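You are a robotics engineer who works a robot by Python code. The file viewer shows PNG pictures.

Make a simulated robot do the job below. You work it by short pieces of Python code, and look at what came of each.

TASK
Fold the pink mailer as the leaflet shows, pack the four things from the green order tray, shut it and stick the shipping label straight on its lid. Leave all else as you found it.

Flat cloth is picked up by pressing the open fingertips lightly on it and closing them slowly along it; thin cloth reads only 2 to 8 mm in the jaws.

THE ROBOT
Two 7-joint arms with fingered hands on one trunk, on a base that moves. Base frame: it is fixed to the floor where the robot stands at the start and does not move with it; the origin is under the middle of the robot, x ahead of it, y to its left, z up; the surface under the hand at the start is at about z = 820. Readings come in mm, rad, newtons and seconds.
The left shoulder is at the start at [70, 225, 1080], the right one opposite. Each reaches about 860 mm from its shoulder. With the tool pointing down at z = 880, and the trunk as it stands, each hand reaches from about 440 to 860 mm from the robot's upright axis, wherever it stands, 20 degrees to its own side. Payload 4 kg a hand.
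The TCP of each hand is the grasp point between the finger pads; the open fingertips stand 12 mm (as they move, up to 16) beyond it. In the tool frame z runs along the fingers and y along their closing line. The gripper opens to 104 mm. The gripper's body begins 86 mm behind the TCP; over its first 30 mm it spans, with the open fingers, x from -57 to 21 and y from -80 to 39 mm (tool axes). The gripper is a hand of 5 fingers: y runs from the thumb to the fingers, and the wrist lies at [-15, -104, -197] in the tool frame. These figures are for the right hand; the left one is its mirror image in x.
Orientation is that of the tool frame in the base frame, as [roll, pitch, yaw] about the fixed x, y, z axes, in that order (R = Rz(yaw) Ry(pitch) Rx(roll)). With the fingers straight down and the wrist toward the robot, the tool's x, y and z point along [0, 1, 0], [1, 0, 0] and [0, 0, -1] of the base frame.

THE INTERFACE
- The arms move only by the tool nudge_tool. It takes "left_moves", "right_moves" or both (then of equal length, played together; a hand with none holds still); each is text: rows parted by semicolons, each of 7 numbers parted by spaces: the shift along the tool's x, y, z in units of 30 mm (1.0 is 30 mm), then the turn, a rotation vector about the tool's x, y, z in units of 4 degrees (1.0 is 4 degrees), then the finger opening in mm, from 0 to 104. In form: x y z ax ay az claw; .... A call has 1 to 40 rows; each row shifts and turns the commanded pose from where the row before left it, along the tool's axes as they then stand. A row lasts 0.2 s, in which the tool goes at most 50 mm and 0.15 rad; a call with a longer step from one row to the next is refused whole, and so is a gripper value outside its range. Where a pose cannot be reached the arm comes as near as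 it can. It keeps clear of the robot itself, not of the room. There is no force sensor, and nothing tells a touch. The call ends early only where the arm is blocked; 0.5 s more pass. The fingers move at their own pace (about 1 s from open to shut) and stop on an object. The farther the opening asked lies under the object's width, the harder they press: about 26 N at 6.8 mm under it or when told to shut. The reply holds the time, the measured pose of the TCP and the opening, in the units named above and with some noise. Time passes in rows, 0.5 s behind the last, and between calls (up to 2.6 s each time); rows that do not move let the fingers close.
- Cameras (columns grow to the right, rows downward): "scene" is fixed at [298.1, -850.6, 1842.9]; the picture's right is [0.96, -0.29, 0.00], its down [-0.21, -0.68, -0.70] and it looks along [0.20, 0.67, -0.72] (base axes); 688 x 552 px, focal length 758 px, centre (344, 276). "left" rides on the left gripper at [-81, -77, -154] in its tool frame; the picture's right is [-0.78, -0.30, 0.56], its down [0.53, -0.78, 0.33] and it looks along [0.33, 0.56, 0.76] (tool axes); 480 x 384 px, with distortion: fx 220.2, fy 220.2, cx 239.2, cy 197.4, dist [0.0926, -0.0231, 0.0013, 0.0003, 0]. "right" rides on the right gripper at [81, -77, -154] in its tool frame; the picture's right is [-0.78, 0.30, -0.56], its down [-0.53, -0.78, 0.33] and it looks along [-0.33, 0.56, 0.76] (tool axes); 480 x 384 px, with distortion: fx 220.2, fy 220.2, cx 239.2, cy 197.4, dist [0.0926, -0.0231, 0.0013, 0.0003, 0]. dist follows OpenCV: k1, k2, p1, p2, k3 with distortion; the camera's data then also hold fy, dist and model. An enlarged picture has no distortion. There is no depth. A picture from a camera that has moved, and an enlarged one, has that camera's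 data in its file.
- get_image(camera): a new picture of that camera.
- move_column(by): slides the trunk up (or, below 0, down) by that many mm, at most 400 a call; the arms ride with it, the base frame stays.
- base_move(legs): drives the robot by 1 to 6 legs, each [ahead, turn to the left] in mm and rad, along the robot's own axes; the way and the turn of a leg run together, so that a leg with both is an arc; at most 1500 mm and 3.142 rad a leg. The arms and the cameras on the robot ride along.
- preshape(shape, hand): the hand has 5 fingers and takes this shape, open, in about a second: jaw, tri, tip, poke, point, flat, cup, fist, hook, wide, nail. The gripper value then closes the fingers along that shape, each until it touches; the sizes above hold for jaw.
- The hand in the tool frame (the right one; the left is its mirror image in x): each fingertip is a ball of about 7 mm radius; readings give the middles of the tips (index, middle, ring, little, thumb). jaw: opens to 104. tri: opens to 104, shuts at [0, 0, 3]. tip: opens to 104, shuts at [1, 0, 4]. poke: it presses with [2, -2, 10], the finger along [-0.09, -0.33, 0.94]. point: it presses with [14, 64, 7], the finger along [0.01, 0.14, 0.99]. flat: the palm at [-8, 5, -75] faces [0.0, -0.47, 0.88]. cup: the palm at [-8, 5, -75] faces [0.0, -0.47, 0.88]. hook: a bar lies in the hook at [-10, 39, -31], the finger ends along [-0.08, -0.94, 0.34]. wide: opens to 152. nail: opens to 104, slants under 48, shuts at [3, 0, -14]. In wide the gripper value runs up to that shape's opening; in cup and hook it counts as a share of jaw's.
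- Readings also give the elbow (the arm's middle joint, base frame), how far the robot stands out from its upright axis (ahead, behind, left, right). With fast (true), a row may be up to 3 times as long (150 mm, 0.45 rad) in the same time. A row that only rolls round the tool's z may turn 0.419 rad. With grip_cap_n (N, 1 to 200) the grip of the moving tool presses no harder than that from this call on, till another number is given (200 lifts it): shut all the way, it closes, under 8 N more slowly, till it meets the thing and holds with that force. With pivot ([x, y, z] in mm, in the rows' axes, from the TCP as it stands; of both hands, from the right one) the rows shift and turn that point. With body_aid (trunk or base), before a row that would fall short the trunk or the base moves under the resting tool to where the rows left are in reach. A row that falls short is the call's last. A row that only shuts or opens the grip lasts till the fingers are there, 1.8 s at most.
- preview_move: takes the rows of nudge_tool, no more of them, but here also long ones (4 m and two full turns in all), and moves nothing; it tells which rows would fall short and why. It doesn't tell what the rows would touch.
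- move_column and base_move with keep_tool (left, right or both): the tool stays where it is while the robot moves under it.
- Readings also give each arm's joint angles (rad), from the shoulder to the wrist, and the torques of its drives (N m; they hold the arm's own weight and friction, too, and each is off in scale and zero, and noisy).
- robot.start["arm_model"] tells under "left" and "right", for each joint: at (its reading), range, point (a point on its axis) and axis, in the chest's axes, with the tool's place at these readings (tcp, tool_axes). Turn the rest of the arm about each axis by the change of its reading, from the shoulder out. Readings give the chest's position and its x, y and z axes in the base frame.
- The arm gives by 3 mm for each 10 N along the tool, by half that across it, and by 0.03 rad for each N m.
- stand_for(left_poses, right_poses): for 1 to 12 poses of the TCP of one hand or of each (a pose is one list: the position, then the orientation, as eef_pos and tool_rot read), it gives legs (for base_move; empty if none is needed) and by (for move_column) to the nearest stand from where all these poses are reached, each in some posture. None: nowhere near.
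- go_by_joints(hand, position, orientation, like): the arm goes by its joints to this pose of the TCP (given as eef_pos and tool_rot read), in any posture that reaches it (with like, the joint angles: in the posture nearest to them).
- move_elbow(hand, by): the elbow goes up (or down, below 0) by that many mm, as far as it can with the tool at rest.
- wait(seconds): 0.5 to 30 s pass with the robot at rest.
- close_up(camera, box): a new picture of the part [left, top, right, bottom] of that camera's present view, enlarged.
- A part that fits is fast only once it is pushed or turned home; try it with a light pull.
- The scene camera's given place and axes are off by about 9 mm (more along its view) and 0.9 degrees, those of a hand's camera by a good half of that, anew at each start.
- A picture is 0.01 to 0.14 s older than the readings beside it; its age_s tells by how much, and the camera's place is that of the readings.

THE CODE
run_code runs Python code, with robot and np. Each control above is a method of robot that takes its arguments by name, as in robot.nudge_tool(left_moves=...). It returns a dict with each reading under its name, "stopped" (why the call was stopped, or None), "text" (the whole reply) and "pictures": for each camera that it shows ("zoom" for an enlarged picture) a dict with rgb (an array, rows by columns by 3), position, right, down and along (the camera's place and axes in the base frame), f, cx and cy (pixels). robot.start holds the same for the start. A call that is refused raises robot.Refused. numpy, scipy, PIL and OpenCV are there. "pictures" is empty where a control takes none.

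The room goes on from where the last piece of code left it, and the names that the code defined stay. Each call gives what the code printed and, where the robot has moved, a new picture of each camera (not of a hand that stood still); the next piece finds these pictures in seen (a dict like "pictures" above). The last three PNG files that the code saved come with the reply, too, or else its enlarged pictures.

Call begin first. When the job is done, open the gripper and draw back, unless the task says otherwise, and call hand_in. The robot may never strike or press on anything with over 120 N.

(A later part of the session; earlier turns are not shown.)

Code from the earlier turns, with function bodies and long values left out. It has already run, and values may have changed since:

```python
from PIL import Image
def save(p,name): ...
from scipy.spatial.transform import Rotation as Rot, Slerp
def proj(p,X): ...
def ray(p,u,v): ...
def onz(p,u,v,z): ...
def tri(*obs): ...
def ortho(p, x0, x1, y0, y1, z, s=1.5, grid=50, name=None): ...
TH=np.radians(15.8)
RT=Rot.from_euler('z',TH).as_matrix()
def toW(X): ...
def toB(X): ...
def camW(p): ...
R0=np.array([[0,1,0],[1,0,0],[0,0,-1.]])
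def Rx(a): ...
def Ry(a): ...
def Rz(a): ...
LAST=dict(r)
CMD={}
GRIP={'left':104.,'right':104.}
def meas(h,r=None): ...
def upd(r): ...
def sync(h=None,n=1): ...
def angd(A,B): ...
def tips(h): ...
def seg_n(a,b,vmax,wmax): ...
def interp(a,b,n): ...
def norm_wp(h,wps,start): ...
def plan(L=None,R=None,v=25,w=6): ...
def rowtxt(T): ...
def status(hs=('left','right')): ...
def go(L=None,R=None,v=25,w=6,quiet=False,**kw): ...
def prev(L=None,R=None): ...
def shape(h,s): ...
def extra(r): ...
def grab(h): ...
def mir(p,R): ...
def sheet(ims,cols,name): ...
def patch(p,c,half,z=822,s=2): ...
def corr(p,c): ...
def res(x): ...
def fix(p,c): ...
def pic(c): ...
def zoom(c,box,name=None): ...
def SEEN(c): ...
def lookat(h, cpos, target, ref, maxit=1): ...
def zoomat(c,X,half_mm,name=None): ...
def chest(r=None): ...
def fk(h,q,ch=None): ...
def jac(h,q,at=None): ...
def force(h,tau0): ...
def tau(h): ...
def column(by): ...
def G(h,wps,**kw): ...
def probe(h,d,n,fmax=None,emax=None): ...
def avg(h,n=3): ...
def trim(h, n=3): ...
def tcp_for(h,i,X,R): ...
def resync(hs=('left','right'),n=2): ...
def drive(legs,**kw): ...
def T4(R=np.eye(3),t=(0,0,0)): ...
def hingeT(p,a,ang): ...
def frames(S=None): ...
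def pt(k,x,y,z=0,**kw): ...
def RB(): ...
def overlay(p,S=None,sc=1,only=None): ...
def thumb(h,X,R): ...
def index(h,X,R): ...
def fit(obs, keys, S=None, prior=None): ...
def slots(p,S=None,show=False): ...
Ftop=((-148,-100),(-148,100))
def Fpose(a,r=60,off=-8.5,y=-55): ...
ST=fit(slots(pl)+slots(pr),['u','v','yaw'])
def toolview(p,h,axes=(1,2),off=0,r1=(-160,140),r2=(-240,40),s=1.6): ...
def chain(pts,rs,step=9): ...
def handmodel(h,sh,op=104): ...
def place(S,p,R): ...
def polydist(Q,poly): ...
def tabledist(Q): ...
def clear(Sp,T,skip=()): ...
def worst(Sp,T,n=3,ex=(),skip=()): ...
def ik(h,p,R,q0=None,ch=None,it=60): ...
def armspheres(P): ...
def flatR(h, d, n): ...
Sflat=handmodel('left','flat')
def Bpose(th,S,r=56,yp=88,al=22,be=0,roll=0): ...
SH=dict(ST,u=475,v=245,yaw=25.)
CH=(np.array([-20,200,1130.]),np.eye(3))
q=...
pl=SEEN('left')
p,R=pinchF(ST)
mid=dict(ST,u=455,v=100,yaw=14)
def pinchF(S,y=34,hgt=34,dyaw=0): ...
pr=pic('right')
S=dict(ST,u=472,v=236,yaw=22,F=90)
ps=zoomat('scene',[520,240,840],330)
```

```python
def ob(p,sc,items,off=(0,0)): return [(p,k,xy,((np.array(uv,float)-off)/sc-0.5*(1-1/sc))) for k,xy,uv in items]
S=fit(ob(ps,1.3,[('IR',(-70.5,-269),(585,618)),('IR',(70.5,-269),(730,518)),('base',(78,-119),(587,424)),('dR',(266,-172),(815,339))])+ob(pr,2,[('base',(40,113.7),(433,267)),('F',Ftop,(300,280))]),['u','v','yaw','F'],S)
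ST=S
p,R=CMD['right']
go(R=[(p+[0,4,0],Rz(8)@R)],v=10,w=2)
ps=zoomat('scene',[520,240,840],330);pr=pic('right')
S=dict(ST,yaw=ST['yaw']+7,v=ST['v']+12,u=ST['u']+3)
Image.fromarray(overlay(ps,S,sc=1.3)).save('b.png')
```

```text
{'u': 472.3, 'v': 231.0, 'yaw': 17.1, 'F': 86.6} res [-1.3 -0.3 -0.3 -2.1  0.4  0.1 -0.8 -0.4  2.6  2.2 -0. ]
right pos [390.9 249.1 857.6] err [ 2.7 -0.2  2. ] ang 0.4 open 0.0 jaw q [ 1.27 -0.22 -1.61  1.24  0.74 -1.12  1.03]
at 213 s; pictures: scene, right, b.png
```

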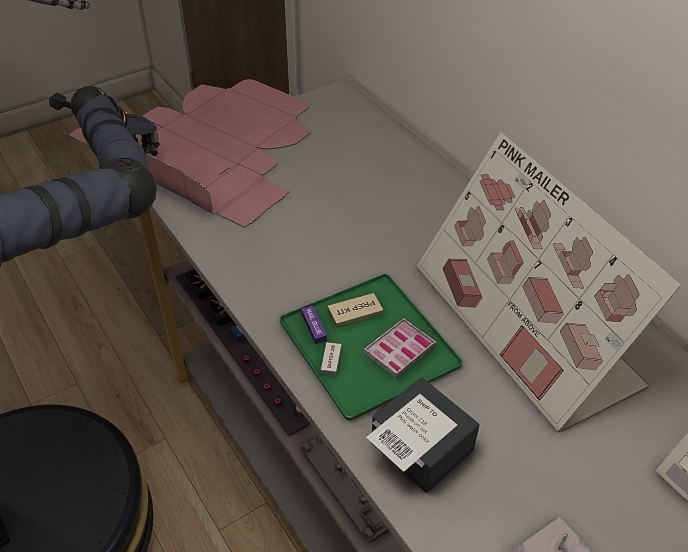

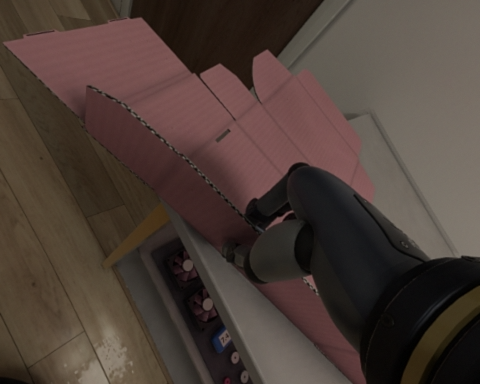

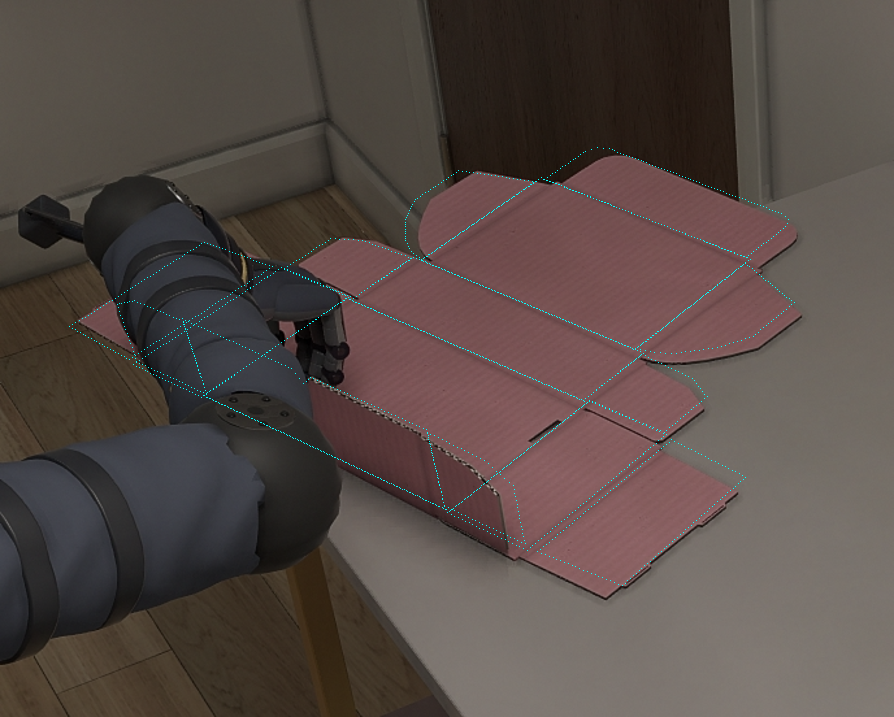

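```python
ST=fit(ob(ps,1.3,[('IR',(-70.5,-269),(607,598)),('IR',(70.5,-269),(738,493)),('base',(78,-119),(586,407)),('dR',(266,-172),(801,316))])+ob(pr,1,[('base',(40,113.7),(223,135))]),['u','v','yaw'],S)
go(R=[(None,None,44)],quiet=True)
p,R=CMD['right']
go(R=[(p+[0,0,80],),([400,-120,1000],Rz(15)@R0)],L=[None,([360,380,1080],R0)])
def robot_pose(): return toW(LAST['robot x, y, heading'][:2]+[0])[:2],np.degrees(LAST['robot x, y, heading'][2]-TH)
def drive_to(u,v,hd):
    (a,b),h=robot_pose();d=np.hypot(u-a,v-b);an=np.degrees(np.arctan2(v-b,u-a));w=lambda x:(x+180)%360-180
    if abs(w(an-h))>90: an=w(an+180);d=-d
    drive([[0,float(np.radians(w(an-h)))],[float(d),0],[0,float(np.radians(w(hd-an)))]])
drive_to(0,290,0)
status()
pl=pic('left');pr=pic('right')
sheet([overlay(pl,sc=1.6),overlay(pr,sc=1.6)],2,'a.png')
```

```text
{'u': 474.1, 'v': 240.6, 'yaw': 21.2} res [-1.7 -1.1 -0.  -1.9  0.3  0.9  0.  -0.6  1.3  2.6]
left pos [ 358.3  380.3 1078. ] err [-1.7  0.3 -2. ] ang 0.6 open 0.1 flat q [ 1.49  1.49 -1.15  2.11  1.37 -1.34  0.62]
right pos [ 401.5 -119.  1000.2] err [1.5 1.  0.2] ang 0.3 open 42.1 jaw q [ 1.47  0.83 -1.38  2.14  1.01 -1.37  1.07]
[] None [ -9.005 296.084] -1.6479424602686663
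left pos [ 471.4  660.7 1078.4] err [0. 0. 0.] ang 0.0 open 0.1 flat q [ 1.49  1.49 -1.15  2.11  1.38 -1.33  0.61]
right pos [ 494.6  159.2 1000.5] err [0. 0. 0.] ang 0.0 open 42.1 jaw q [ 1.47  0.83 -1.38  2.14  1.02 -1.38  1.07]
at 230 s; pictures: scene, right, left, a.png
```

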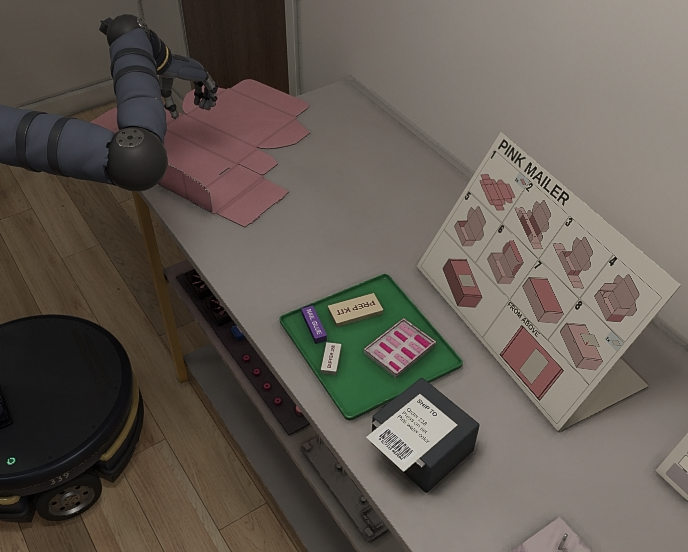

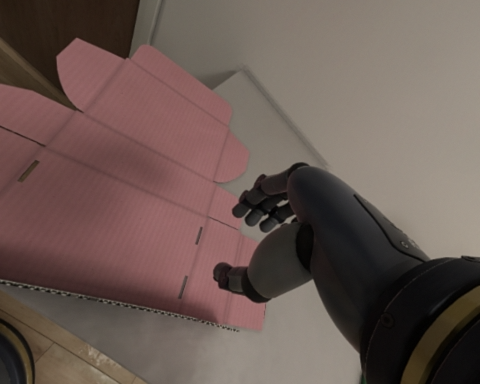

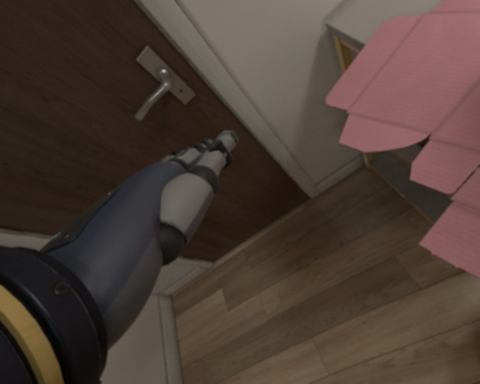

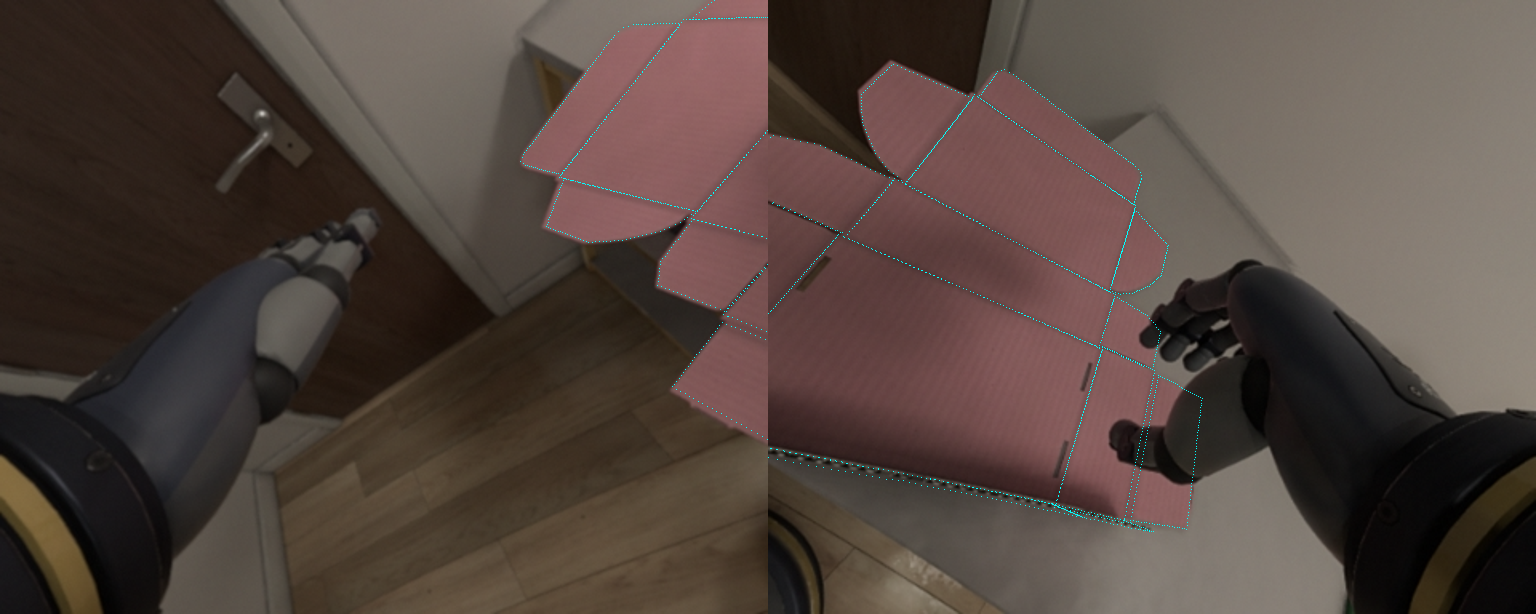

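```python
ST=fit(slots(pr)+ob(pr,1,[('F',Ftop,(20,285)),('F',Ftop,(200,320))]),['u','v','yaw','F'])
def holdpose(S,x=-55.5,y=40,z=12.2,tilt=-4): return (frames(S)['base']@[x,y,z,1])[:3],Rz(S['yaw'])@Ry(tilt)@R0
Sj=handmodel('right','jaw',46)
p,R=holdpose(ST);print(place(Sj,p,R)[:5],worst(place(Sj,p,R),frames(),ex=range(5)))
for th in (110,120,130,140): print(th,worst(place(Sj,p,R),frames(dict(ST,B=th)),ex=range(5),skip=('F','base')))
def Bp(th,S=None,**kw):
    d=dict(yp=np.interp(th,[30,80],[88,40]),be=np.interp(th,[0,70],[-6,-18]),al=25);d.update(kw)
    return Bpose(th,S or ST,**d)
for dz in(0,-60,-120):
    cp,cR=chest();CH=(cp+[0,0,dz],cR);q=None
    print(dz,'hold',ik('right',*holdpose(ST),None,CH)[:3])
    for th in(-10,0,20,45,70,110,146):
        p,R=Bp(th);q,e,m,P=ik('left',p,R,q,CH);T=frames(dict(ST,B=max(th,0)))
        print(th,q.round(2),round(e,1),round(m,2),worst(place(Sflat,p,R),T,ex=(1,),skip=('lid','B'),n=2),worst(armspheres(P),T,1))
```

```text
{'u': 475.2, 'v': 241.1, 'yaw': 21.4, 'F': 88.2} res [0. 0.]
[[434.897 274.652 831.902   7.   ]
 [441.101 258.824 831.902   7.   ]
 [447.973 243.259 835.962   7.   ]
 [451.537 228.545 850.952   7.   ]
 [380.798 247.005 829.179   7.   ]] [(-2.9, 'F', 52), (11.7, 'base', 36), (14.3, 'table', 36)]
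110 [(14.3, 'table', 36), (48.8, 'eFL', 52), (55.7, 'lid', 30)]
120 [(14.3, 'table', 36), (33.9, 'lid', 30), (45.5, 'B', 34)]
130 [(10.8, 'lid', 30), (14.3, 'table', 36), (23.1, 'tuck', 8)]
140 [(-25.7, 'tuck', 6), (-11.1, 'lid', 44), (14.3, 'table', 36)]
0 hold (array([ 0.945,  0.612, -1.506,  2.223,  0.318, -1.365,  1.221]), np.float64(2.7875408546092556e-13), np.float64(0.29018268406984005))
-10 [ 0.67  0.16 -1.4   0.06 -2.52 -1.95  0.94] 9.9 0.02 [(11.0, 'eBL', 3), (13.3, 'SL', 3)] [(31.7, 'IL', 15)]
0 [ 0.71  0.18 -1.49  0.06 -2.53 -2.01  0.81] 18.0 0.0 [(3.8, 'dL', 0), (7.7, 'eBL', 47)] [(31.5, 'IL', 16)]
20 [ 0.81  0.21 -1.68  0.06 -2.57 -2.01  0.55] 34.5 0.0 [(4.8, 'dL', 0), (7.6, 'eBL', 47)] [(34.7, 'IL', 17)]
45 [ 1.03  0.37 -2.    0.43 -2.63 -1.95  0.11] 20.0 0.06 [(8.7, 'eBL', 3), (10.7, 'dL', 29)] [(81.4, 'IL', 17)]
70 [ 1.32  0.44 -2.28  0.78 -2.74 -1.66 -0.25] 0.0 0.12 [(15.8, 'eBL', 53), (19.0, 'dL', 61)] [(115.4, 'dL', 18)]
110 [ 1.74  0.6  -2.5   1.51 -2.86 -0.91 -0.78] 0.2 0.0 [(20.8, 'dL', 61), (21.0, 'eBL', 53)] [(135.5, 'dL', 20)]
146 [ 1.84  0.66 -2.55  1.96 -2.6  -0.15 -1.53] 0.0 0.02 [(19.2, 'base', 3), (20.8, 'dL', 61)] [(153.4, 'dL', 20)]
-60 hold (array([ 1.059,  0.603, -1.429,  2.31 ,  0.482, -1.48 ,  1.215]), np.float64(4.1249174534073884e-13), np.float64(0.20372396541977755))
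-10 [ 0.72  0.53 -1.52  0.81 -2.43 -1.63  0.73] 0.0 0.38 [(11.0, 'eBL', 3), (13.3, 'SL', 3)] [(85.7, 'IL', 17)]
0 [ 0.75  0.51 -1.49  0.72 -2.54 -1.7   0.66] 0.0 0.31 [(3.8, 'dL', 0), (7.7, 'eBL', 47)] [(78.3, 'IL', 17)]
20 [ 0.91  0.44 -1.67  0.53 -2.6  -1.89  0.5 ] 0.0 0.12 [(4.8, 'dL', 0), (7.6, 'eBL', 47)] [(67.3, 'IL', 16)]
45 [ 1.16  0.48 -1.99  0.64 -2.66 -1.86  0.15] 0.0 0.15 [(8.7, 'eBL', 3), (10.7, 'dL', 29)] [(91.9, 'IL', 17)]
70 [ 1.48  0.54 -2.27  0.99 -2.75 -1.58 -0.19] 0.0 0.11 [(15.8, 'eBL', 53), (19.0, 'dL', 61)] [(122.1, 'dL', 19)]
110 [ 1.9   0.63 -2.53  1.6  -2.86 -0.92 -0.69] 0.5 0.0 [(20.8, 'dL', 61), (21.0, 'eBL', 53)] [(135.3, 'dL', 20)]
146 [ 2.06  0.65 -2.57  2.05 -2.68 -0.19 -1.33] 35.7 0.0 [(19.2, 'base', 3), (20.8, 'dL', 61)] [(153.1, 'dL', 20)]
-120 hold (array([ 1.188,  0.583, -1.335,  2.356,  0.669, -1.581,  1.221]), np.float64(3.700917965720872e-13), np.float64(0.1568178339895816))
-10 [ 0.8   0.7  -1.56  1.13 -2.38 -1.47  0.66] 0.0 0.48 [(11.0, 'eBL', 3), (13.3, 'SL', 3)] [(101.7, 'IL', 18)]
0 [ 0.8   0.68 -1.47  1.06 -2.52 -1.52  0.63] 0.0 0.34 [(3.8, 'dL', 0), (7.7, 'eBL', 47)] [(98.3, 'IL', 18)]
20 [ 1.01  0.64 -1.69  0.91 -2.58 -1.7   0.47] 0.0 0.28 [(4.8, 'dL', 0), (7.6, 'eBL', 47)] [(90.9, 'IL', 17)]
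45 [ 1.3   0.61 -2.    0.92 -2.66 -1.73  0.18] 0.0 0.21 [(8.7, 'eBL', 3), (10.7, 'dL', 29)] [(102.8, 'IL', 17)]
70 [ 1.62  0.61 -2.27  1.13 -2.75 -1.53 -0.11] 0.0 0.11 [(15.8, 'eBL', 53), (19.0, 'dL', 61)] [(126.4, 'dL', 19)]
110 [ 2.06  0.65 -2.55  1.66 -2.86 -0.95 -0.58] 1.0 0.0 [(20.8, 'dL', 61), (21.0, 'eBL', 53)] [(134.6, 'dL', 20)]
146 [ 2.27  0.63 -2.57  2.11 -2.81 -0.26 -1.08] 63.4 0.0 [(19.2, 'base', 3), (20.8, 'dL', 61)] [(151.9, 'dL', 20)]
at 230 s; pictures: none, as the robot has not moved
```

```python
cp,cR=chest();CH=(cp+[0,0,-110],cR)
qq=np.array([0.7,0.8,-0.4,1.1,2.4,-1.4,1.0]);best={}
for th in(0,20,45,70,100,146):
    T=frames(dict(ST,B=th));c=[]
    for al in(20,30,40):
        for be in(-20,-8,5,18,30):
            for ro in(-15,0,15):
                p,R=Bp(th,al=al,be=be,roll=ro);Sp=place(Sflat,p,R)
                w1=worst(Sp,T,ex=range(4),skip=('lid','B'),n=1)[0][0];w2=worst(Sp,T,ex=(1,),n=1)[0][0]
                if w1<6 or w2<-1.5: continue
                q,e,m,P=ik('left',p,R,qq,CH,it=30)
                if e<1: c.append((round(m,2),al,be,ro,w1,w2,worst(armspheres(P),T,1)[0][0],q.round(2)))
    c.sort(key=lambda x:-x[0]);print(th)
    for x in c[:4]: print('   ',x)
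    if c: qq=c[0][-1]
```

```text
0
    (np.float64(0.19), 30, -8, 0, 7.8, 0.9, 91.5, array([ 0.42,  0.23, -0.17,  0.85,  2.68, -1.64,  1.18]))
    (np.float64(0.18), 30, 5, 0, 7.8, 0.9, 106.7, array([ 0.22,  0.2 , -0.1 ,  1.13,  2.68, -1.41,  1.05]))
    (np.float64(0.18), 30, 18, 0, 7.8, 0.9, 106.3, array([ 0.07,  0.13, -0.05,  1.31,  2.69, -1.23,  0.88]))
    (np.float64(0.17), 30, 30, 0, 7.8, 0.9, 100.1, array([-0.03,  0.02, -0.03,  1.43,  2.69, -1.11,  0.69]))
20
    (np.float64(0.19), 30, 5, 0, 7.8, 0.9, 90.7, array([ 0.39,  0.27, -0.21,  0.96,  2.68, -1.63,  0.8 ]))
    (np.float64(0.18), 30, -8, 0, 7.8, 0.9, 71.4, array([ 0.59,  0.31, -0.34,  0.73,  2.68, -1.81,  0.91]))
    (np.float64(0.17), 30, 18, 0, 7.8, 0.9, 99.5, array([ 0.24,  0.2 , -0.13,  1.11,  2.69, -1.5 ,  0.63]))
    (np.float64(0.16), 30, 30, 0, 7.8, 0.9, 98.7, array([ 0.15,  0.1 , -0.07,  1.18,  2.7 , -1.43,  0.46]))
45
    (np.float64(0.25), 20, -20, 0, 8.9, -1.4, 89.8, array([ 0.8 ,  0.54, -0.71,  0.97,  2.61, -1.68,  0.76]))
    (np.float64(0.23), 20, -8, 0, 7.0, -1.4, 79.5, array([ 0.62,  0.54, -0.56,  1.1 ,  2.63, -1.56,  0.65]))
    (np.float64(0.19), 30, 5, 0, 9.3, 0.9, 61.5, array([ 0.59,  0.36, -0.46,  0.86,  2.67, -1.77,  0.43]))
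    (np.float64(0.18), 20, 30, 0, 6.4, -1.4, 85.3, array([ 0.24,  0.24, -0.23,  1.21,  2.68, -1.44,  0.17]))
70
    (np.float64(0.3), 20, -20, 0, 11.4, -1.4, 110.5, array([ 0.93,  0.69, -0.95,  1.25,  2.56, -1.45,  0.5 ]))
    (np.float64(0.27), 20, -8, 0, 12.3, -1.4, 82.5, array([ 0.76,  0.66, -0.8 ,  1.27,  2.6 , -1.43,  0.33]))
    (np.float64(0.27), 30, -20, 0, 19.6, 0.9, 96.2, array([ 1.  ,  0.53, -0.96,  0.94,  2.59, -1.74,  0.43]))
    (np.float64(0.25), 30, -8, 0, 22.6, 0.9, 74.3, array([ 0.87,  0.51, -0.84,  0.96,  2.61, -1.72,  0.27]))
100
    (np.float64(0.52), 20, -20, 0, 13.5, -1.4, 123.2, array([ 1.05,  0.85, -1.1 ,  1.64,  2.35, -1.15,  0.33]))
    (np.float64(0.46), 30, -20, 0, 24.3, 0.9, 134.2, array([ 1.11,  0.73, -1.11,  1.41,  2.4 , -1.41,  0.27]))
    (np.float64(0.36), 20, -8, 0, 12.3, -1.4, 100.3, array([ 0.94,  0.84, -1.07,  1.55,  2.5 , -1.16,  0.02]))
    (np.float64(0.36), 30, -8, 0, 23.9, 0.9, 112.5, array([ 1.03,  0.72, -1.1 ,  1.33,  2.51, -1.43,  0.  ]))
146
    (np.float64(0.75), 30, 5, 0, 19.2, 0.9, 114.4, array([ 1.04,  0.87, -1.15,  1.72,  2.11, -1.1 , -0.42]))
    (np.float64(0.72), 40, -8, -15, 25.0, 0.1, 155.3, array([ 1.18,  0.83, -1.19,  1.79,  2.01, -1.23,  0.22]))
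    (np.float64(0.72), 40, -8, 0, 29.8, 3.2, 156.7, array([ 1.18,  0.82, -1.17,  1.79,  1.93, -1.24,  0.  ]))
    (np.float64(0.72), 40, 5, 15, 21.0, -0.7, 141.0, array([ 1.14,  0.78, -1.15,  1.64,  1.99, -1.29, -0.57]))
at 230 s; pictures: none, as the robot has not moved
```

```python
def column(by,keep=None):
    r=upd(robot.move_column(by=by,**({'keep_tool':keep} if keep else {}))); print(extra(r),r['stopped'],r['chest position']);resync()
p,R=holdpose(ST,x=-57)
go(R=[(p+[0,0,190],R,46)])
column(-105)
go(R=[(p+[0,0,80],R,46),(p+[0,0,12],)],v=15)
probe('right',[0,0,-3],9,fmax=17)
print(tips('right'))
def Bp(th,S=None,**kw):
    d=dict(yp=np.interp(th,[30,80],[90,42]),be=np.interp(th,[0,70],[-8,-18]),al=28);d.update(kw)
    return Bpose(th,S or ST,**d)
pB,RBk=Bp(0);ey=RB()[:,1]
path=[(pB+ey*260+[0,0,170],RBk),(pB+ey*260+[0,0,-30],RBk),(pB+[0,0,-25],RBk)]+[Bp(a) for a in(0,20,45,70,100,125,146)]
print(path[0][0]);print(prev(L=path))
```

```text
right pos [ 407.3  259.7 1024.6] err [-0.3  2.2  0.8] ang 0.3 open 45.2 jaw q [ 1.51  0.58 -1.37  2.36  0.96 -1.56  1.33]
[] None [-144.7, 482.4, 1075.7]
right pos [407.4 254.  845.6] err [-0.2 -3.5 -0.2] ang 0.4 open 45.2 jaw q [ 1.35  0.62 -1.52  2.37  0.7  -1.46  1.34]
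cmd [407.6 257.5 842.8] meas [407.5 254.6 842.3] F [-0.1 -1.1  1. ] tips [[6.3, 30.5, 4.3], [-11.2, 30.0, 4.0], [0.1, -30.8, 2.5]]
cmd [407.6 257.5 839.8] meas [408.1 255.2 839. ] F [-0.4 -2.2  1.9] tips [[6.3, 30.5, 4.3], [-11.2, 30.0, 4.0], [0.1, -30.8, 2.5]]
cmd [407.6 257.5 836.8] meas [407.2 255.9 835.6] F [ 1.6  0.5 -1.3] tips [[6.3, 30.5, 4.3], [-11.2, 30.0, 4.0], [0.1, -30.8, 2.5]]
cmd [407.6 257.5 833.8] meas [405.2 256.7 834.9] F [-0.2 -2.3  3. ] tips [[6.3, 30.5, 4.3], [-11.2, 30.0, 4.0], [0.1, -30.8, 2.5]]
cmd [407.6 257.5 830.8] meas [405.2 257.  834.7] F [-0.7 -3.3  8.2] tips [[6.3, 30.5, 4.3], [-11.2, 30.0, 4.0], [0.1, -30.8, 2.5]]
cmd [407.6 257.5 827.8] meas [406.6 256.8 834. ] F [-0.7 -3.6 12.2] tips [[6.3, 30.5, 4.3], [-11.2, 30.0, 4.0], [-0.9, -30.7, 3.8]]
cmd [407.6 257.5 824.8] meas [404.7 258.5 833.3] F [ 1.6 -1.9 15.7] tips [[6.3, 30.5, 4.3], [-11.2, 30.0, 4.0], [-1.6, -30.8, 1.1]]
cmd [407.6 257.5 821.8] meas [405.6 259.4 833.7] F [-0.8 -5.2 25.9] tips [[6.3, 30.5, 4.3], [-11.2, 30.0, 4.0], [-1.3, -30.8, 2.9]]
[[431.709 276.73  831.311]
 [437.76  260.3   831.509]
 [443.951 245.533 834.165]
 [450.451 232.245 847.598]
 [377.698 246.823 828.904]]
[ 456.681  715.855 1019.88 ]
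left hand would fall short: row 8, 9 (row 8: joint 5, 6 at its end (1 is at the shoulder); short by 36.0 mm and 0.0 rad; another posture of the arm reaches the last pose; with body_aid the robot looks for a place from which the rows are in reach)
left fingertips at the last pose, as now bent (base frame): [[321.0, 604.0, 876.0], [339.0, 613.0, 860.0], [342.0, 636.0, 852.0], [337.0, 668.0, 851.0], [283.0, 614.0, 912.0]]
at 242 s; pictures: scene, right, left
```

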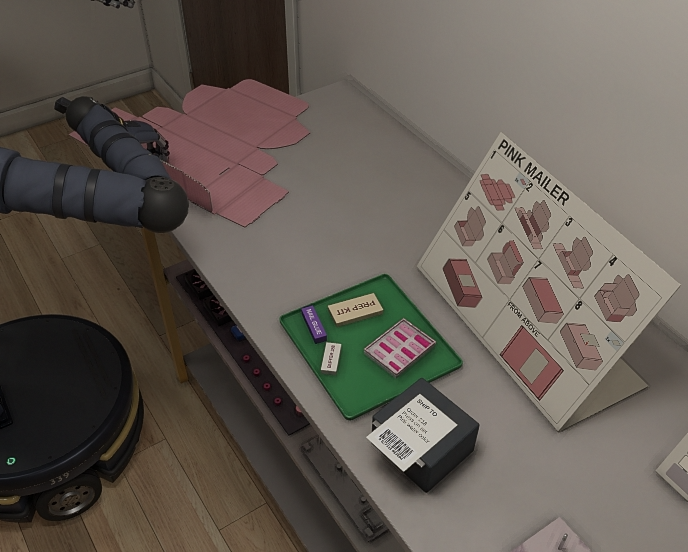

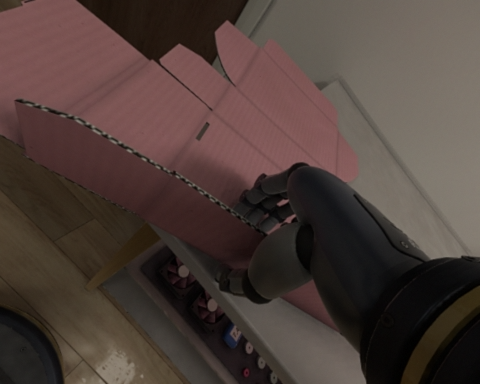

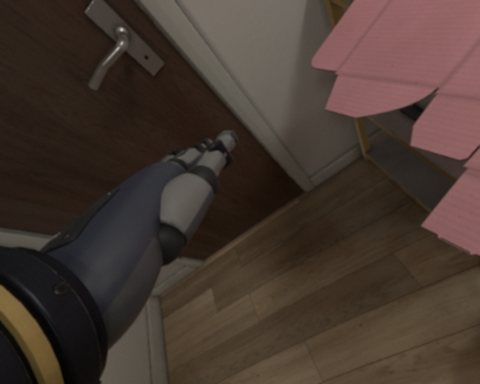

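```python
go(R=[(CMD['right'][0]+[0,0,1.5],)],quiet=True)
def byjoints(h,p,R,like=None):
    kw={} if like is None else {'like':[float(x) for x in like]}
    r=upd(robot.go_by_joints(hand=h,position=[float(x) for x in toB(p)],orientation=[float(x) for x in Rot.from_matrix(RT@R).as_euler('xyz')],**kw))
    CMD[h]=(np.array(p,float),R);print(extra(r),r['stopped']);status([h])
q=np.array([0.42,0.23,-0.17,0.85,2.68,-1.64,1.18])
for f in(0,.5,1):
    q,e,m,P=ik('left',pB+ey*260*f+[0,0,-30],RBk,q);print(q.round(2),e,m,P[3],P[5])
q,e,m,P=ik('left',pB+ey*260+[0,0,120],RBk,q);print(q.round(2),e,m,P[3],P[5])
if e<1:
    byjoints('left',pB+ey*260+[0,0,120],RBk,q)
    print(prev(L=path[1:]))
```

```text
[ 0.48  0.23 -0.22  0.63  2.67 -1.75  1.1 ] 3.9333123197447303e-07 0.18968555286220123 [237.229 587.535 799.486] [505.33  603.053 643.331]
[ 0.37  0.4  -0.08  0.68  2.71 -1.91  1.24] 3.9333625155938575e-07 0.10044625107505412 [201.158 645.359 799.526] [457.891 724.089 643.331]
[ 0.57  0.56 -0.07  0.12  2.7  -2.01  1.25] 130.87193121242217 0.0 [241.519 691.098 851.254] [402.957 850.776 639.223]
[ 2.97 -0.4  -0.84  0.03  1.92 -1.69 -3.  ] 1120.2206693570274 0.0 [ 101.212  377.704 1371.16 ] [ 153.464  261.033 1654.315]
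at 242 s; pictures: scene
```

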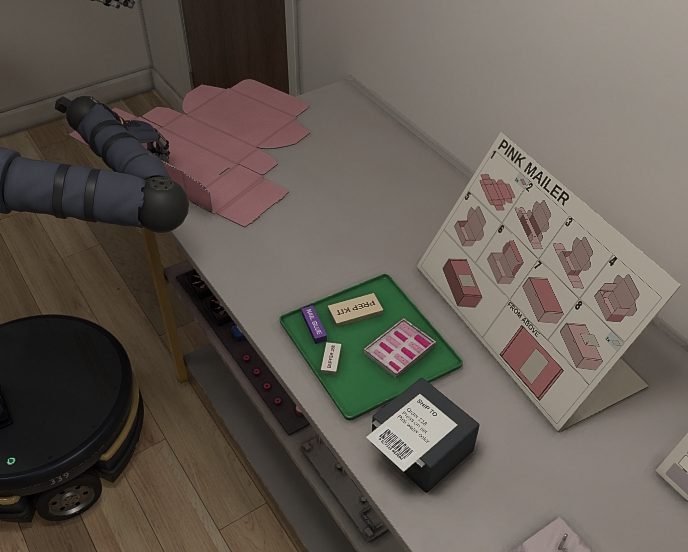

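```python
def checkpath(h,wps,Sph,Tf=None,q=None,ex=(),start=None,v=40,w=12,show=True,skip=()):
    st=start or (CMD[h][0],CMD[h][1],GRIP[h]);W=norm_wp(h,wps,st);cur=st;q=np.array(LAST[h+'_joint angles']) if q is None else q
    for i,wp in enumerate(W):
        T=Tf(i) if callable(Tf) else (Tf or frames());ws=[];wa=[];mm=9;ee=0
        for p,R,o in interp(cur,wp,seg_n(cur,wp,v,w)):
            q,e,m,P=ik(h,p,R,q,it=15);mm=min(mm,m);ee=max(ee,e)
            S_=Sph(o) if callable(Sph) else Sph
            ws+=worst(place(S_,p,R),T,ex=ex,n=1,skip=skip);wa+=worst(armspheres(P),T,1)
        cur=wp
        if show: print(i,'q',q.round(2),'err %.1f marg %.2f'%(ee,mm),min(ws),min(wa))
    return q
def Bw(x,y,z,S=None): return (frames(S)['base']@[x,y,z,1])[:3]
def tipat(Sph,i,X,R): return (np.array(X,float)-R@Sph[i,:3],R)
Ra=Rz(65)@RBk
app=[tipat(Sflat,1,Bw(150,380,160),Rz(50)@Bp(70)[1]),tipat(Sflat,1,Bw(150,370,60),Rz(60)@Bp(35)[1]),tipat(Sflat,1,Bw(130,350,-45),Ra),tipat(Sflat,1,Bw(132,200,-50),Rz(25)@RBk),(pB+[0,0,-25],RBk)]
checkpath('left',app,Sflat)
print(prev(L=app+[Bp(a) for a in(0,20,45,70,100,125,146)]))
```

```text
0 q [ 2.29  1.96 -2.27  1.79  2.86 -1.18  0.49] err 29.7 marg 0.00 (184.9, 'IL', 3) (300.2, 'IL', 0)
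1 q [ 2.71  2.57 -2.57  1.77  2.76 -1.12  0.63] err 57.7 marg 0.00 (102.6, 'IL', 3) (289.0, 'IL', 3)
2 q [ 2.75  2.57 -2.57  1.7   2.86 -1.11  0.41] err 295.4 marg 0.00 (71.2, 'IL', 3) (286.3, 'IL', 3)
3 q [ 2.97  2.57 -2.57  1.53  2.69 -1.32  1.01] err 345.1 marg 0.00 (42.9, 'eBL', 1) (266.1, 'IL', 5)
4 q [ 2.97  2.57 -2.57  1.38  2.48 -1.47  1.37] err 412.6 marg 0.00 (25.2, 'B', 1) (266.1, 'IL', 5)
every row is in reach
left fingertips at the last pose, as now bent (base frame): [[322.0, 604.0, 876.0], [339.0, 613.0, 860.0], [343.0, 636.0, 852.0], [337.0, 669.0, 851.0], [283.0, 614.0, 912.0]]
at 242 s; pictures: scene
```

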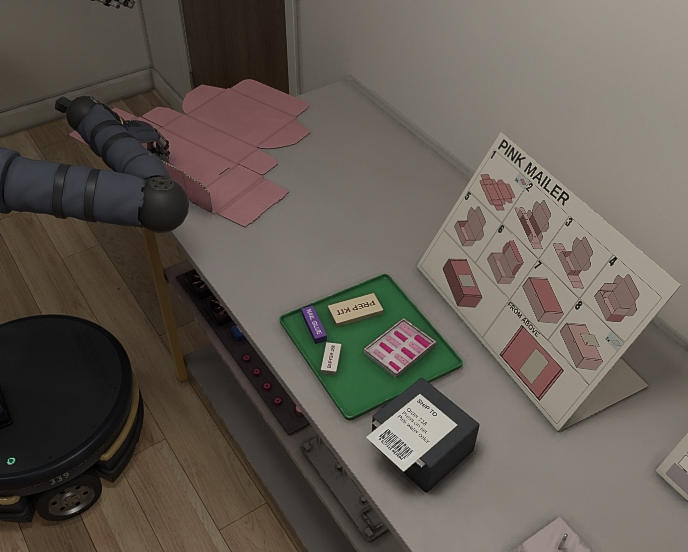

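```python
def armcheck(h,Sph=None,T=None):
    p,R,P,A=fk(h,LAST[h+'_joint angles']);T=T or frames()
    print(h,'elbow',P[3].round(0),'wrist',P[5].round(0),'arm',worst(armspheres(P),T,2),'hand',worst(place(Sph,*meas(h)),T,2) if Sph is not None else '')
for w in app[:3]:
    if not go(L=[w],v=30,w=7): break
    armcheck('left',Sflat)
print(prev(L=app[3:]+[Bp(a) for a in(0,20,45,70,100,125,146)]))
```

```text
left pos [ 381.1  659.1 1033. ] err [-0.3 -0.7  0.5] ang 0.1 open 0.1 flat q [ 2.31  1.97 -2.26  1.8   2.88 -1.18  0.53]
left elbow [  2. 833. 983.] wrist [ 310.  868. 1000.] arm [(295.0, 'IL', 0), (296.8, 'eFL', 0)] hand [(184.9, 'IL', 3), (234.8, 'tL', 2)]
NOTE ['left hand out of reach, approached as far as the arm can: row 5 (row 5: joint 2, 3 at its end (1 is at the shoulder); short by 7.0 mm and 0.035 rad)']
left pos [383.8 661.1 953.9] err [-1.6  1.  23.5] ang 8.7 open 0.1 flat q [ 2.74  2.56 -2.56  1.8   2.64 -1.17  0.74]
left elbow [-17. 715. 812.] wrist [275. 819. 837.] arm [(283.3, 'IL', 3), (297.3, 'eFL', 0)] hand [(118.5, 'IL', 3), (182.4, 'tL', 3)]
NOTE ['left hand out of reach, approached as far as the arm can: row 1 (row 1: joint 2, 3 at its end (1 is at the shoulder); short by 19.0 mm and 0.105 rad)']
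left pos [382.8 661.9 954.6] err [ 11.4  17.4 141.2] ang 45.1 open 0.1 flat q [ 2.74  2.56 -2.56  1.8   2.65 -1.18  0.74]
left elbow [-17. 716. 813.] wrist [274. 820. 837.] arm [(283.6, 'IL', 3), (297.4, 'eFL', 0)] hand [(119.7, 'IL', 3), (183.6, 'tL', 3)]
left hand would fall short: row 1, 2, 3, 4, 5, 6, 7, 8, 9, 10 (row 1: joint 2, 3 at its end (1 is at the shoulder); short by 62.0 mm and 0.314 rad; another posture of the arm reaches the last pose; with body_aid the robot looks for a place from which the rows are in reach)
left fingertips at the last pose, as now bent (base frame): [[246.0, 642.0, 755.0], [265.0, 657.0, 746.0], [273.0, 678.0, 754.0], [276.0, 703.0, 775.0], [214.0, 630.0, 796.0]]
at 248 s; pictures: scene, left
```

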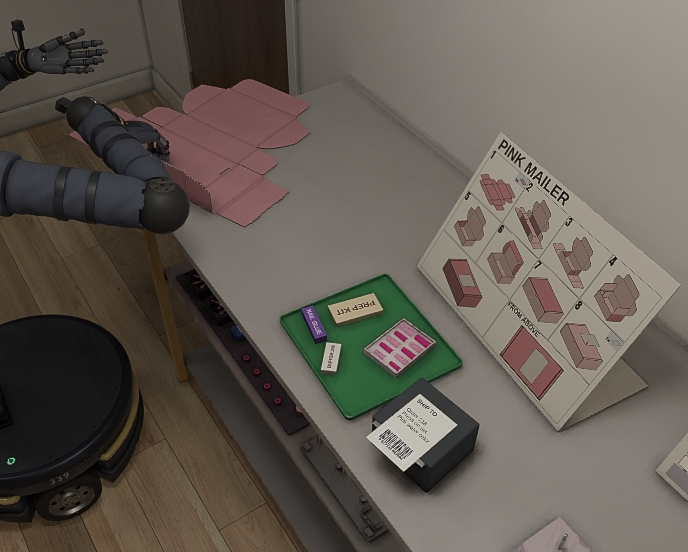

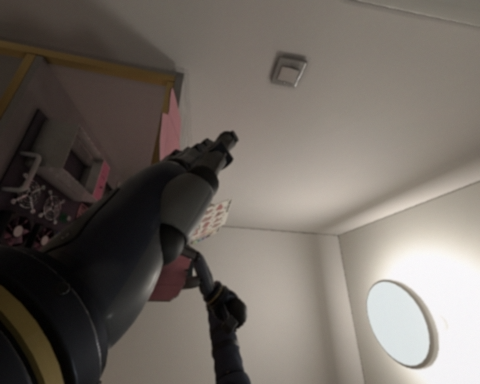

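```python
def go(L=None,R=None,v=25,w=6,quiet=False,**kw):
    T=plan(L,R,v,w); N=len(next(iter(T.values())))-1
    i=0
    while i<N:
        j=min(N,i+40)
        r=upd(robot.nudge_tool(**{h+'_moves':rowtxt(T[h][i:j+1]) for h in T},**kw))
        for h in T: CMD[h]=(T[h][j][0],T[h][j][1]); GRIP[h]=T[h][j][2]
        e=extra(r)
        if e: print('NOTE',e)
        if r['stopped'] or any('out of reach' in x or 'short by' in x for x in e):
            print('STOPPED',r['stopped']); status(T.keys())
            for h in T: sync(h)
            raise RuntimeError('move fell short')
        i=j
    if not quiet: status(T.keys())
    return True
def prev(L=None,R=None):
    for v,w in((30,7),(45,12),(70,20),(150,30)):
        T=plan(L,R,v=v,w=w)
        if len(next(iter(T.values())))<=41: break
    r=robot.preview_move(**{h+'_moves':rowtxt(T[h]) for h in T})
    return ' | '.join(l for l in r['text'].split('\n') if 'fingertips at' not in l)
resync(['left'])
p,R=app[1]
q,e,m,P=ik('left',p,R,[-0.3,0.58,0.55,1.8,2.6,-1.17,0.74]);print(q,e,m,P[3],P[5])
checkpath('left',app[2:],Sflat,q=q,start=(p,R,104))
try: byjoints('left',p,R,q)
except robot.Refused as ex: print(ex)
```

```text
[-0.348  0.408  0.579  1.781  2.579 -1.18   0.794] 2.563829087139304e-07 0.2832124253648116 [-14.844 665.414 780.69 ] [267.732 793.672 794.974]
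0 q [-0.31 -0.06  0.52  1.57  2.71 -1.24  0.72] err 0.0 marg 0.15 (71.2, 'IL', 3) (215.4, 'IL', 18)
1 q [ 0.    0.24  0.12  1.21  2.69 -1.46  1.  ] err 0.0 marg 0.17 (42.9, 'eBL', 1) (178.1, 'IL', 16)
2 q [ 0.45  0.24 -0.2   0.73  2.67 -1.69  1.13] err 0.0 marg 0.18 (25.2, 'B', 1) (93.7, 'IL', 14)
[] None
left pos [384.7 660.1 930.5] err [-0.7 -0.   0.1] ang 0.4 open 0.1 flat q [-0.33  0.39  0.6   1.78  2.55 -1.21  0.82]
at 256 s; pictures: scene, left
```

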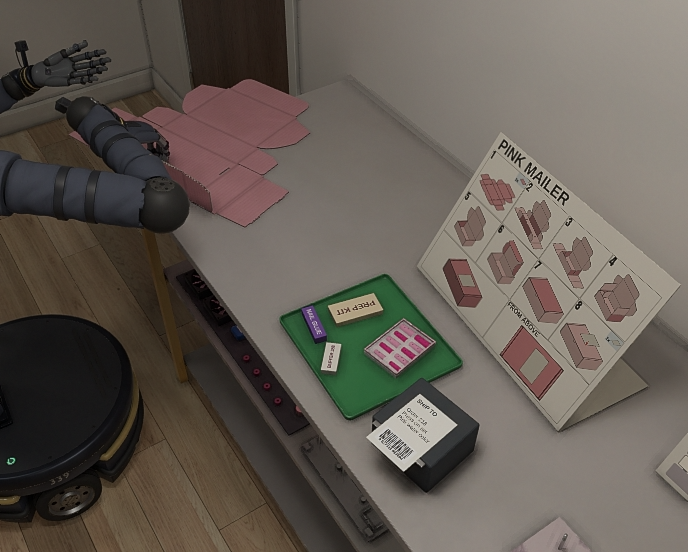

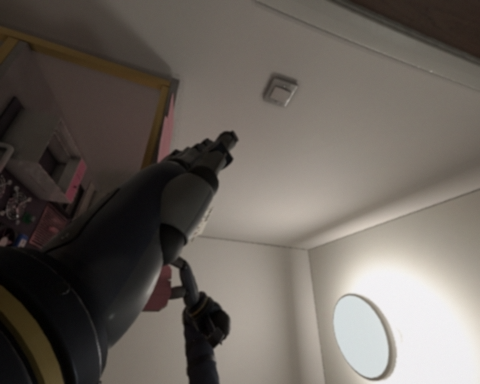

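```python
print(prev(L=app[2:]));
for w in app[2:]:
    go(L=[w],v=25,w=6);armcheck('left',Sflat)
print(prev(L=[Bp(a) for a in(0,20,45,70,100,125,146)]))
print(tips('left'),LAST['left_fingertips'])
pl=pic('left');Image.fromarray(overlay(pl,sc=2)).save('a.png')
```

```text
every row is in reach
left pos [372.8 644.8 817.1] err [1.4 0.3 3.7] ang 0.3 open 0.1 flat q [-0.33 -0.03  0.48  1.57  2.76 -1.23  0.69]
left elbow [-21. 523. 751.] wrist [236. 658. 640.] arm [(215.7, 'IL', 18), (270.6, 'tL', 18)] hand [(72.9, 'IL', 3), (133.5, 'tL', 3)]
left pos [470.1 563.3 808. ] err [-0.1  2.4 -0.4] ang 0.2 open 0.1 flat q [ 0.01  0.22  0.16  1.2   2.66 -1.48  1.02]
left elbow [ 92. 597. 749.] wrist [373. 661. 633.] arm [(176.0, 'IL', 15), (235.7, 'tL', 16)] hand [(44.0, 'eBL', 1), (52.9, 'IL', 3)]
left pos [551.9 474.1 825.4] err [0.3 0.3 0.5] ang 0.1 open 0.1 flat q [ 0.44  0.2  -0.08  0.74  2.56 -1.72  1.18]
left elbow [226. 580. 785.] wrist [505. 604. 651.] arm [(87.6, 'IL', 13), (149.5, 'tL', 15)] hand [(24.9, 'B', 1), (25.1, 'lid', 0)]
every row is in reach
[[583.997 388.83  784.937]
 [564.668 373.26  787.435]
 [541.053 377.497 784.945]
 [514.111 395.332 777.288]
 [603.149 436.782 769.782]] [[-11.6, 96.0, -24.3], [10.8, 106.1, -20.0], [32.8, 97.1, -24.1], [54.9, 75.2, -35.7], [-41.3, 57.0, -46.5]]
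at 261 s; pictures: scene, left, a.png
```

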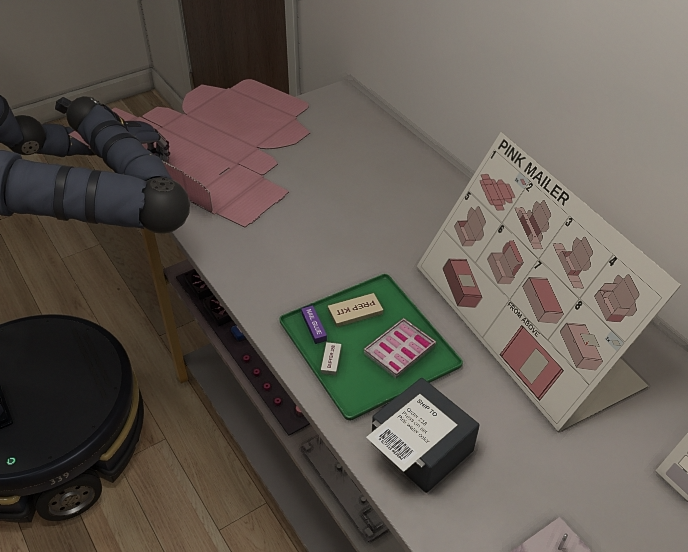

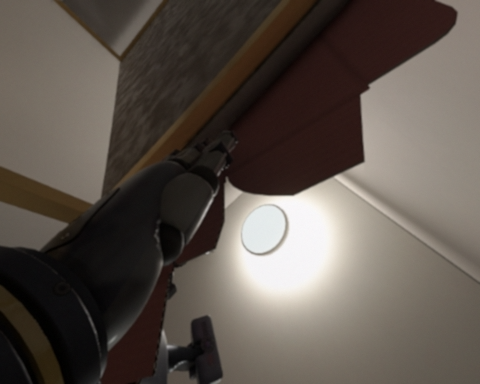

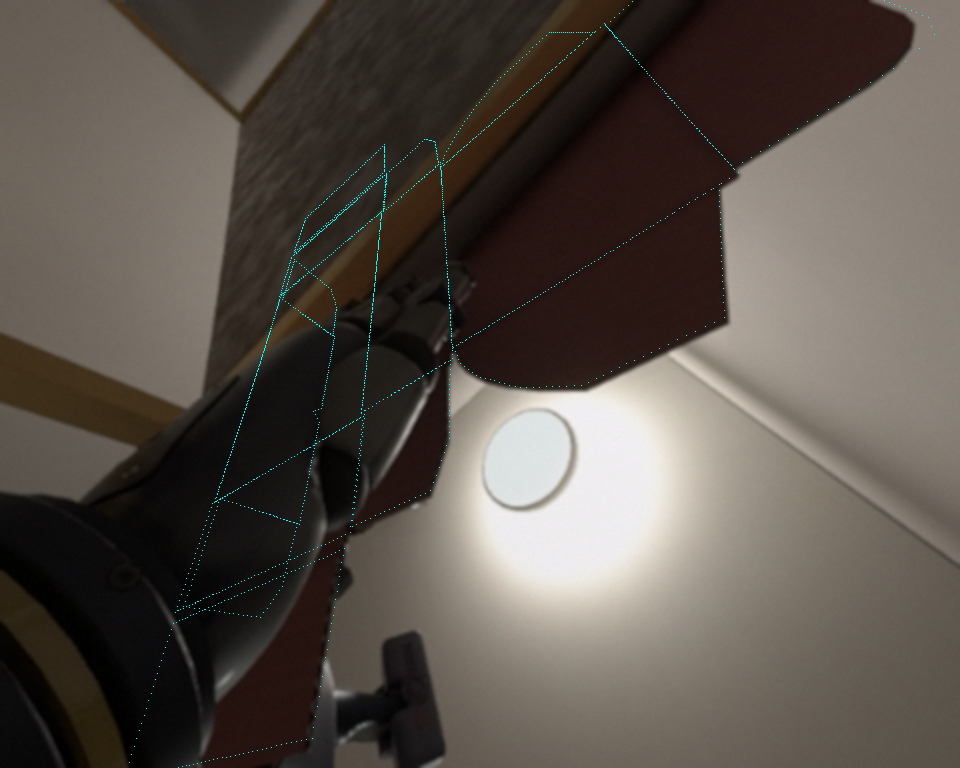

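```python
go(L=[Bp(a) for a in range(0,51,10)],v=12,w=4)
print(LAST['left_fingertips']);print(tips('right')[[0,4]])
S=dict(ST,B=50)
pr=pic('right');ps=zoomat('scene',[520,240,880],330)
Image.fromarray(overlay(pr,S,sc=1.6)).save('a.png');Image.fromarray(overlay(ps,S,sc=1.3)).save('b.png')
```

```text
left pos [522.  438.6 908.8] err [ 1.6  1.7 -1.5] ang 1.1 open 0.1 flat q [ 0.75  0.29 -0.21  0.78  2.21 -1.96  0.75]
[[-11.1, 96.7, -23.9], [11.3, 107.5, -20.1], [32.8, 97.1, -24.1], [54.9, 75.2, -35.7], [-41.3, 57.0, -46.5]]
[[432.145 274.625 833.415]
 [377.479 245.79  829.098]]
at 266 s; pictures: scene, left, a.png, b.png
```

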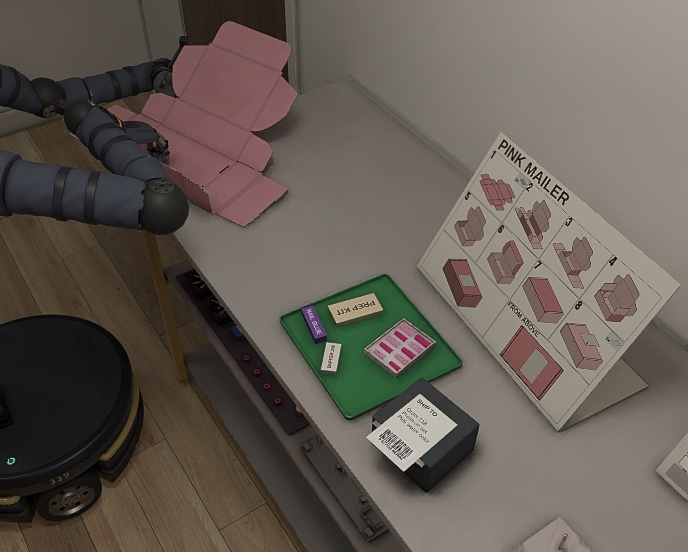

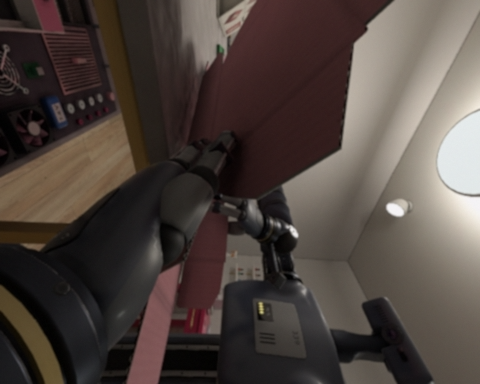

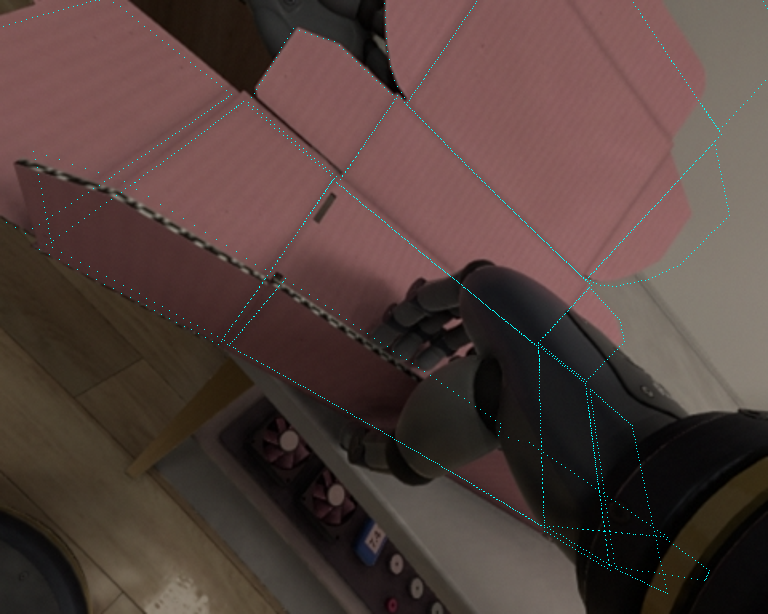

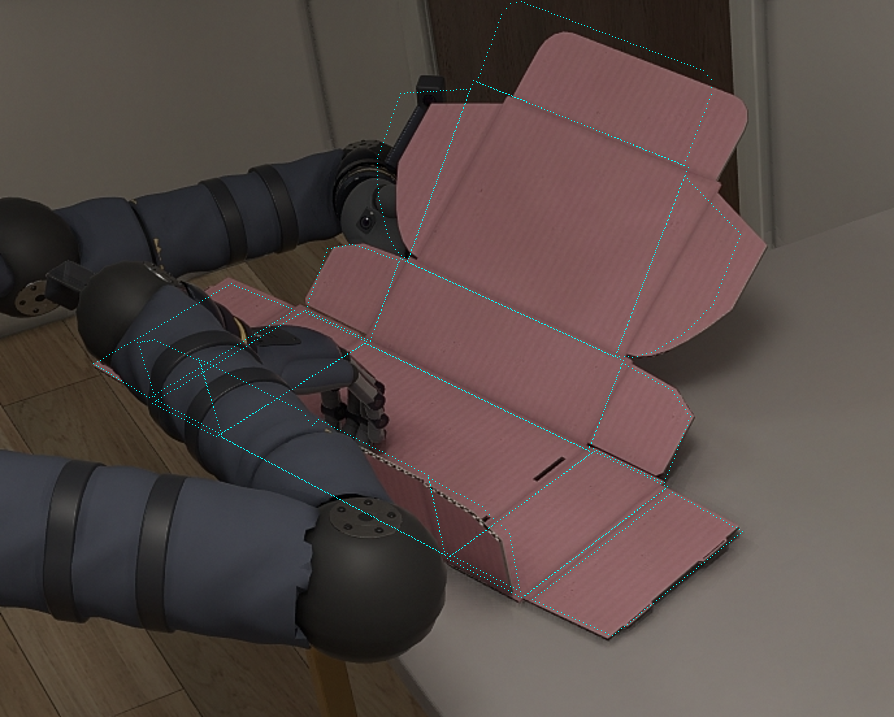

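```python
go(L=[Bp(a) for a in range(60,121,10)],v=12,w=4)
print(LAST['left_fingertips']);print(tips('right')[[0,4]]);armcheck('left',Sflat,frames(dict(ST,B=120)))
S=dict(ST,B=120)
pr=pic('right');ps=zoomat('scene',[480,240,920],330)
Image.fromarray(overlay(pr,S,sc=1.6)).save('a.png');Image.fromarray(overlay(ps,S,sc=1.3)).save('b.png')
```

```text
left pos [429.5 369.2 892.1] err [0.6 1.1 0.8] ang 0.5 open 0.1 flat q [ 0.68  0.52 -0.4   1.73  1.72 -1.63  0.41]
[[-12.1, 95.6, -24.4], [11.3, 107.5, -20.1], [32.8, 97.1, -24.1], [54.9, 75.2, -35.7], [-41.3, 57.0, -46.5]]
[[432.278 275.281 831.293]
 [378.405 247.183 828.69 ]]
left elbow [269. 674. 853.] wrist [ 508.  547. 1005.] arm [(103.4, 'IL', 17), (128.9, 'eBL', 19)] hand [(2.3, 'B', 1), (2.4, 'lid', 0)]
at 270 s; pictures: scene, left, a.png, b.png
```

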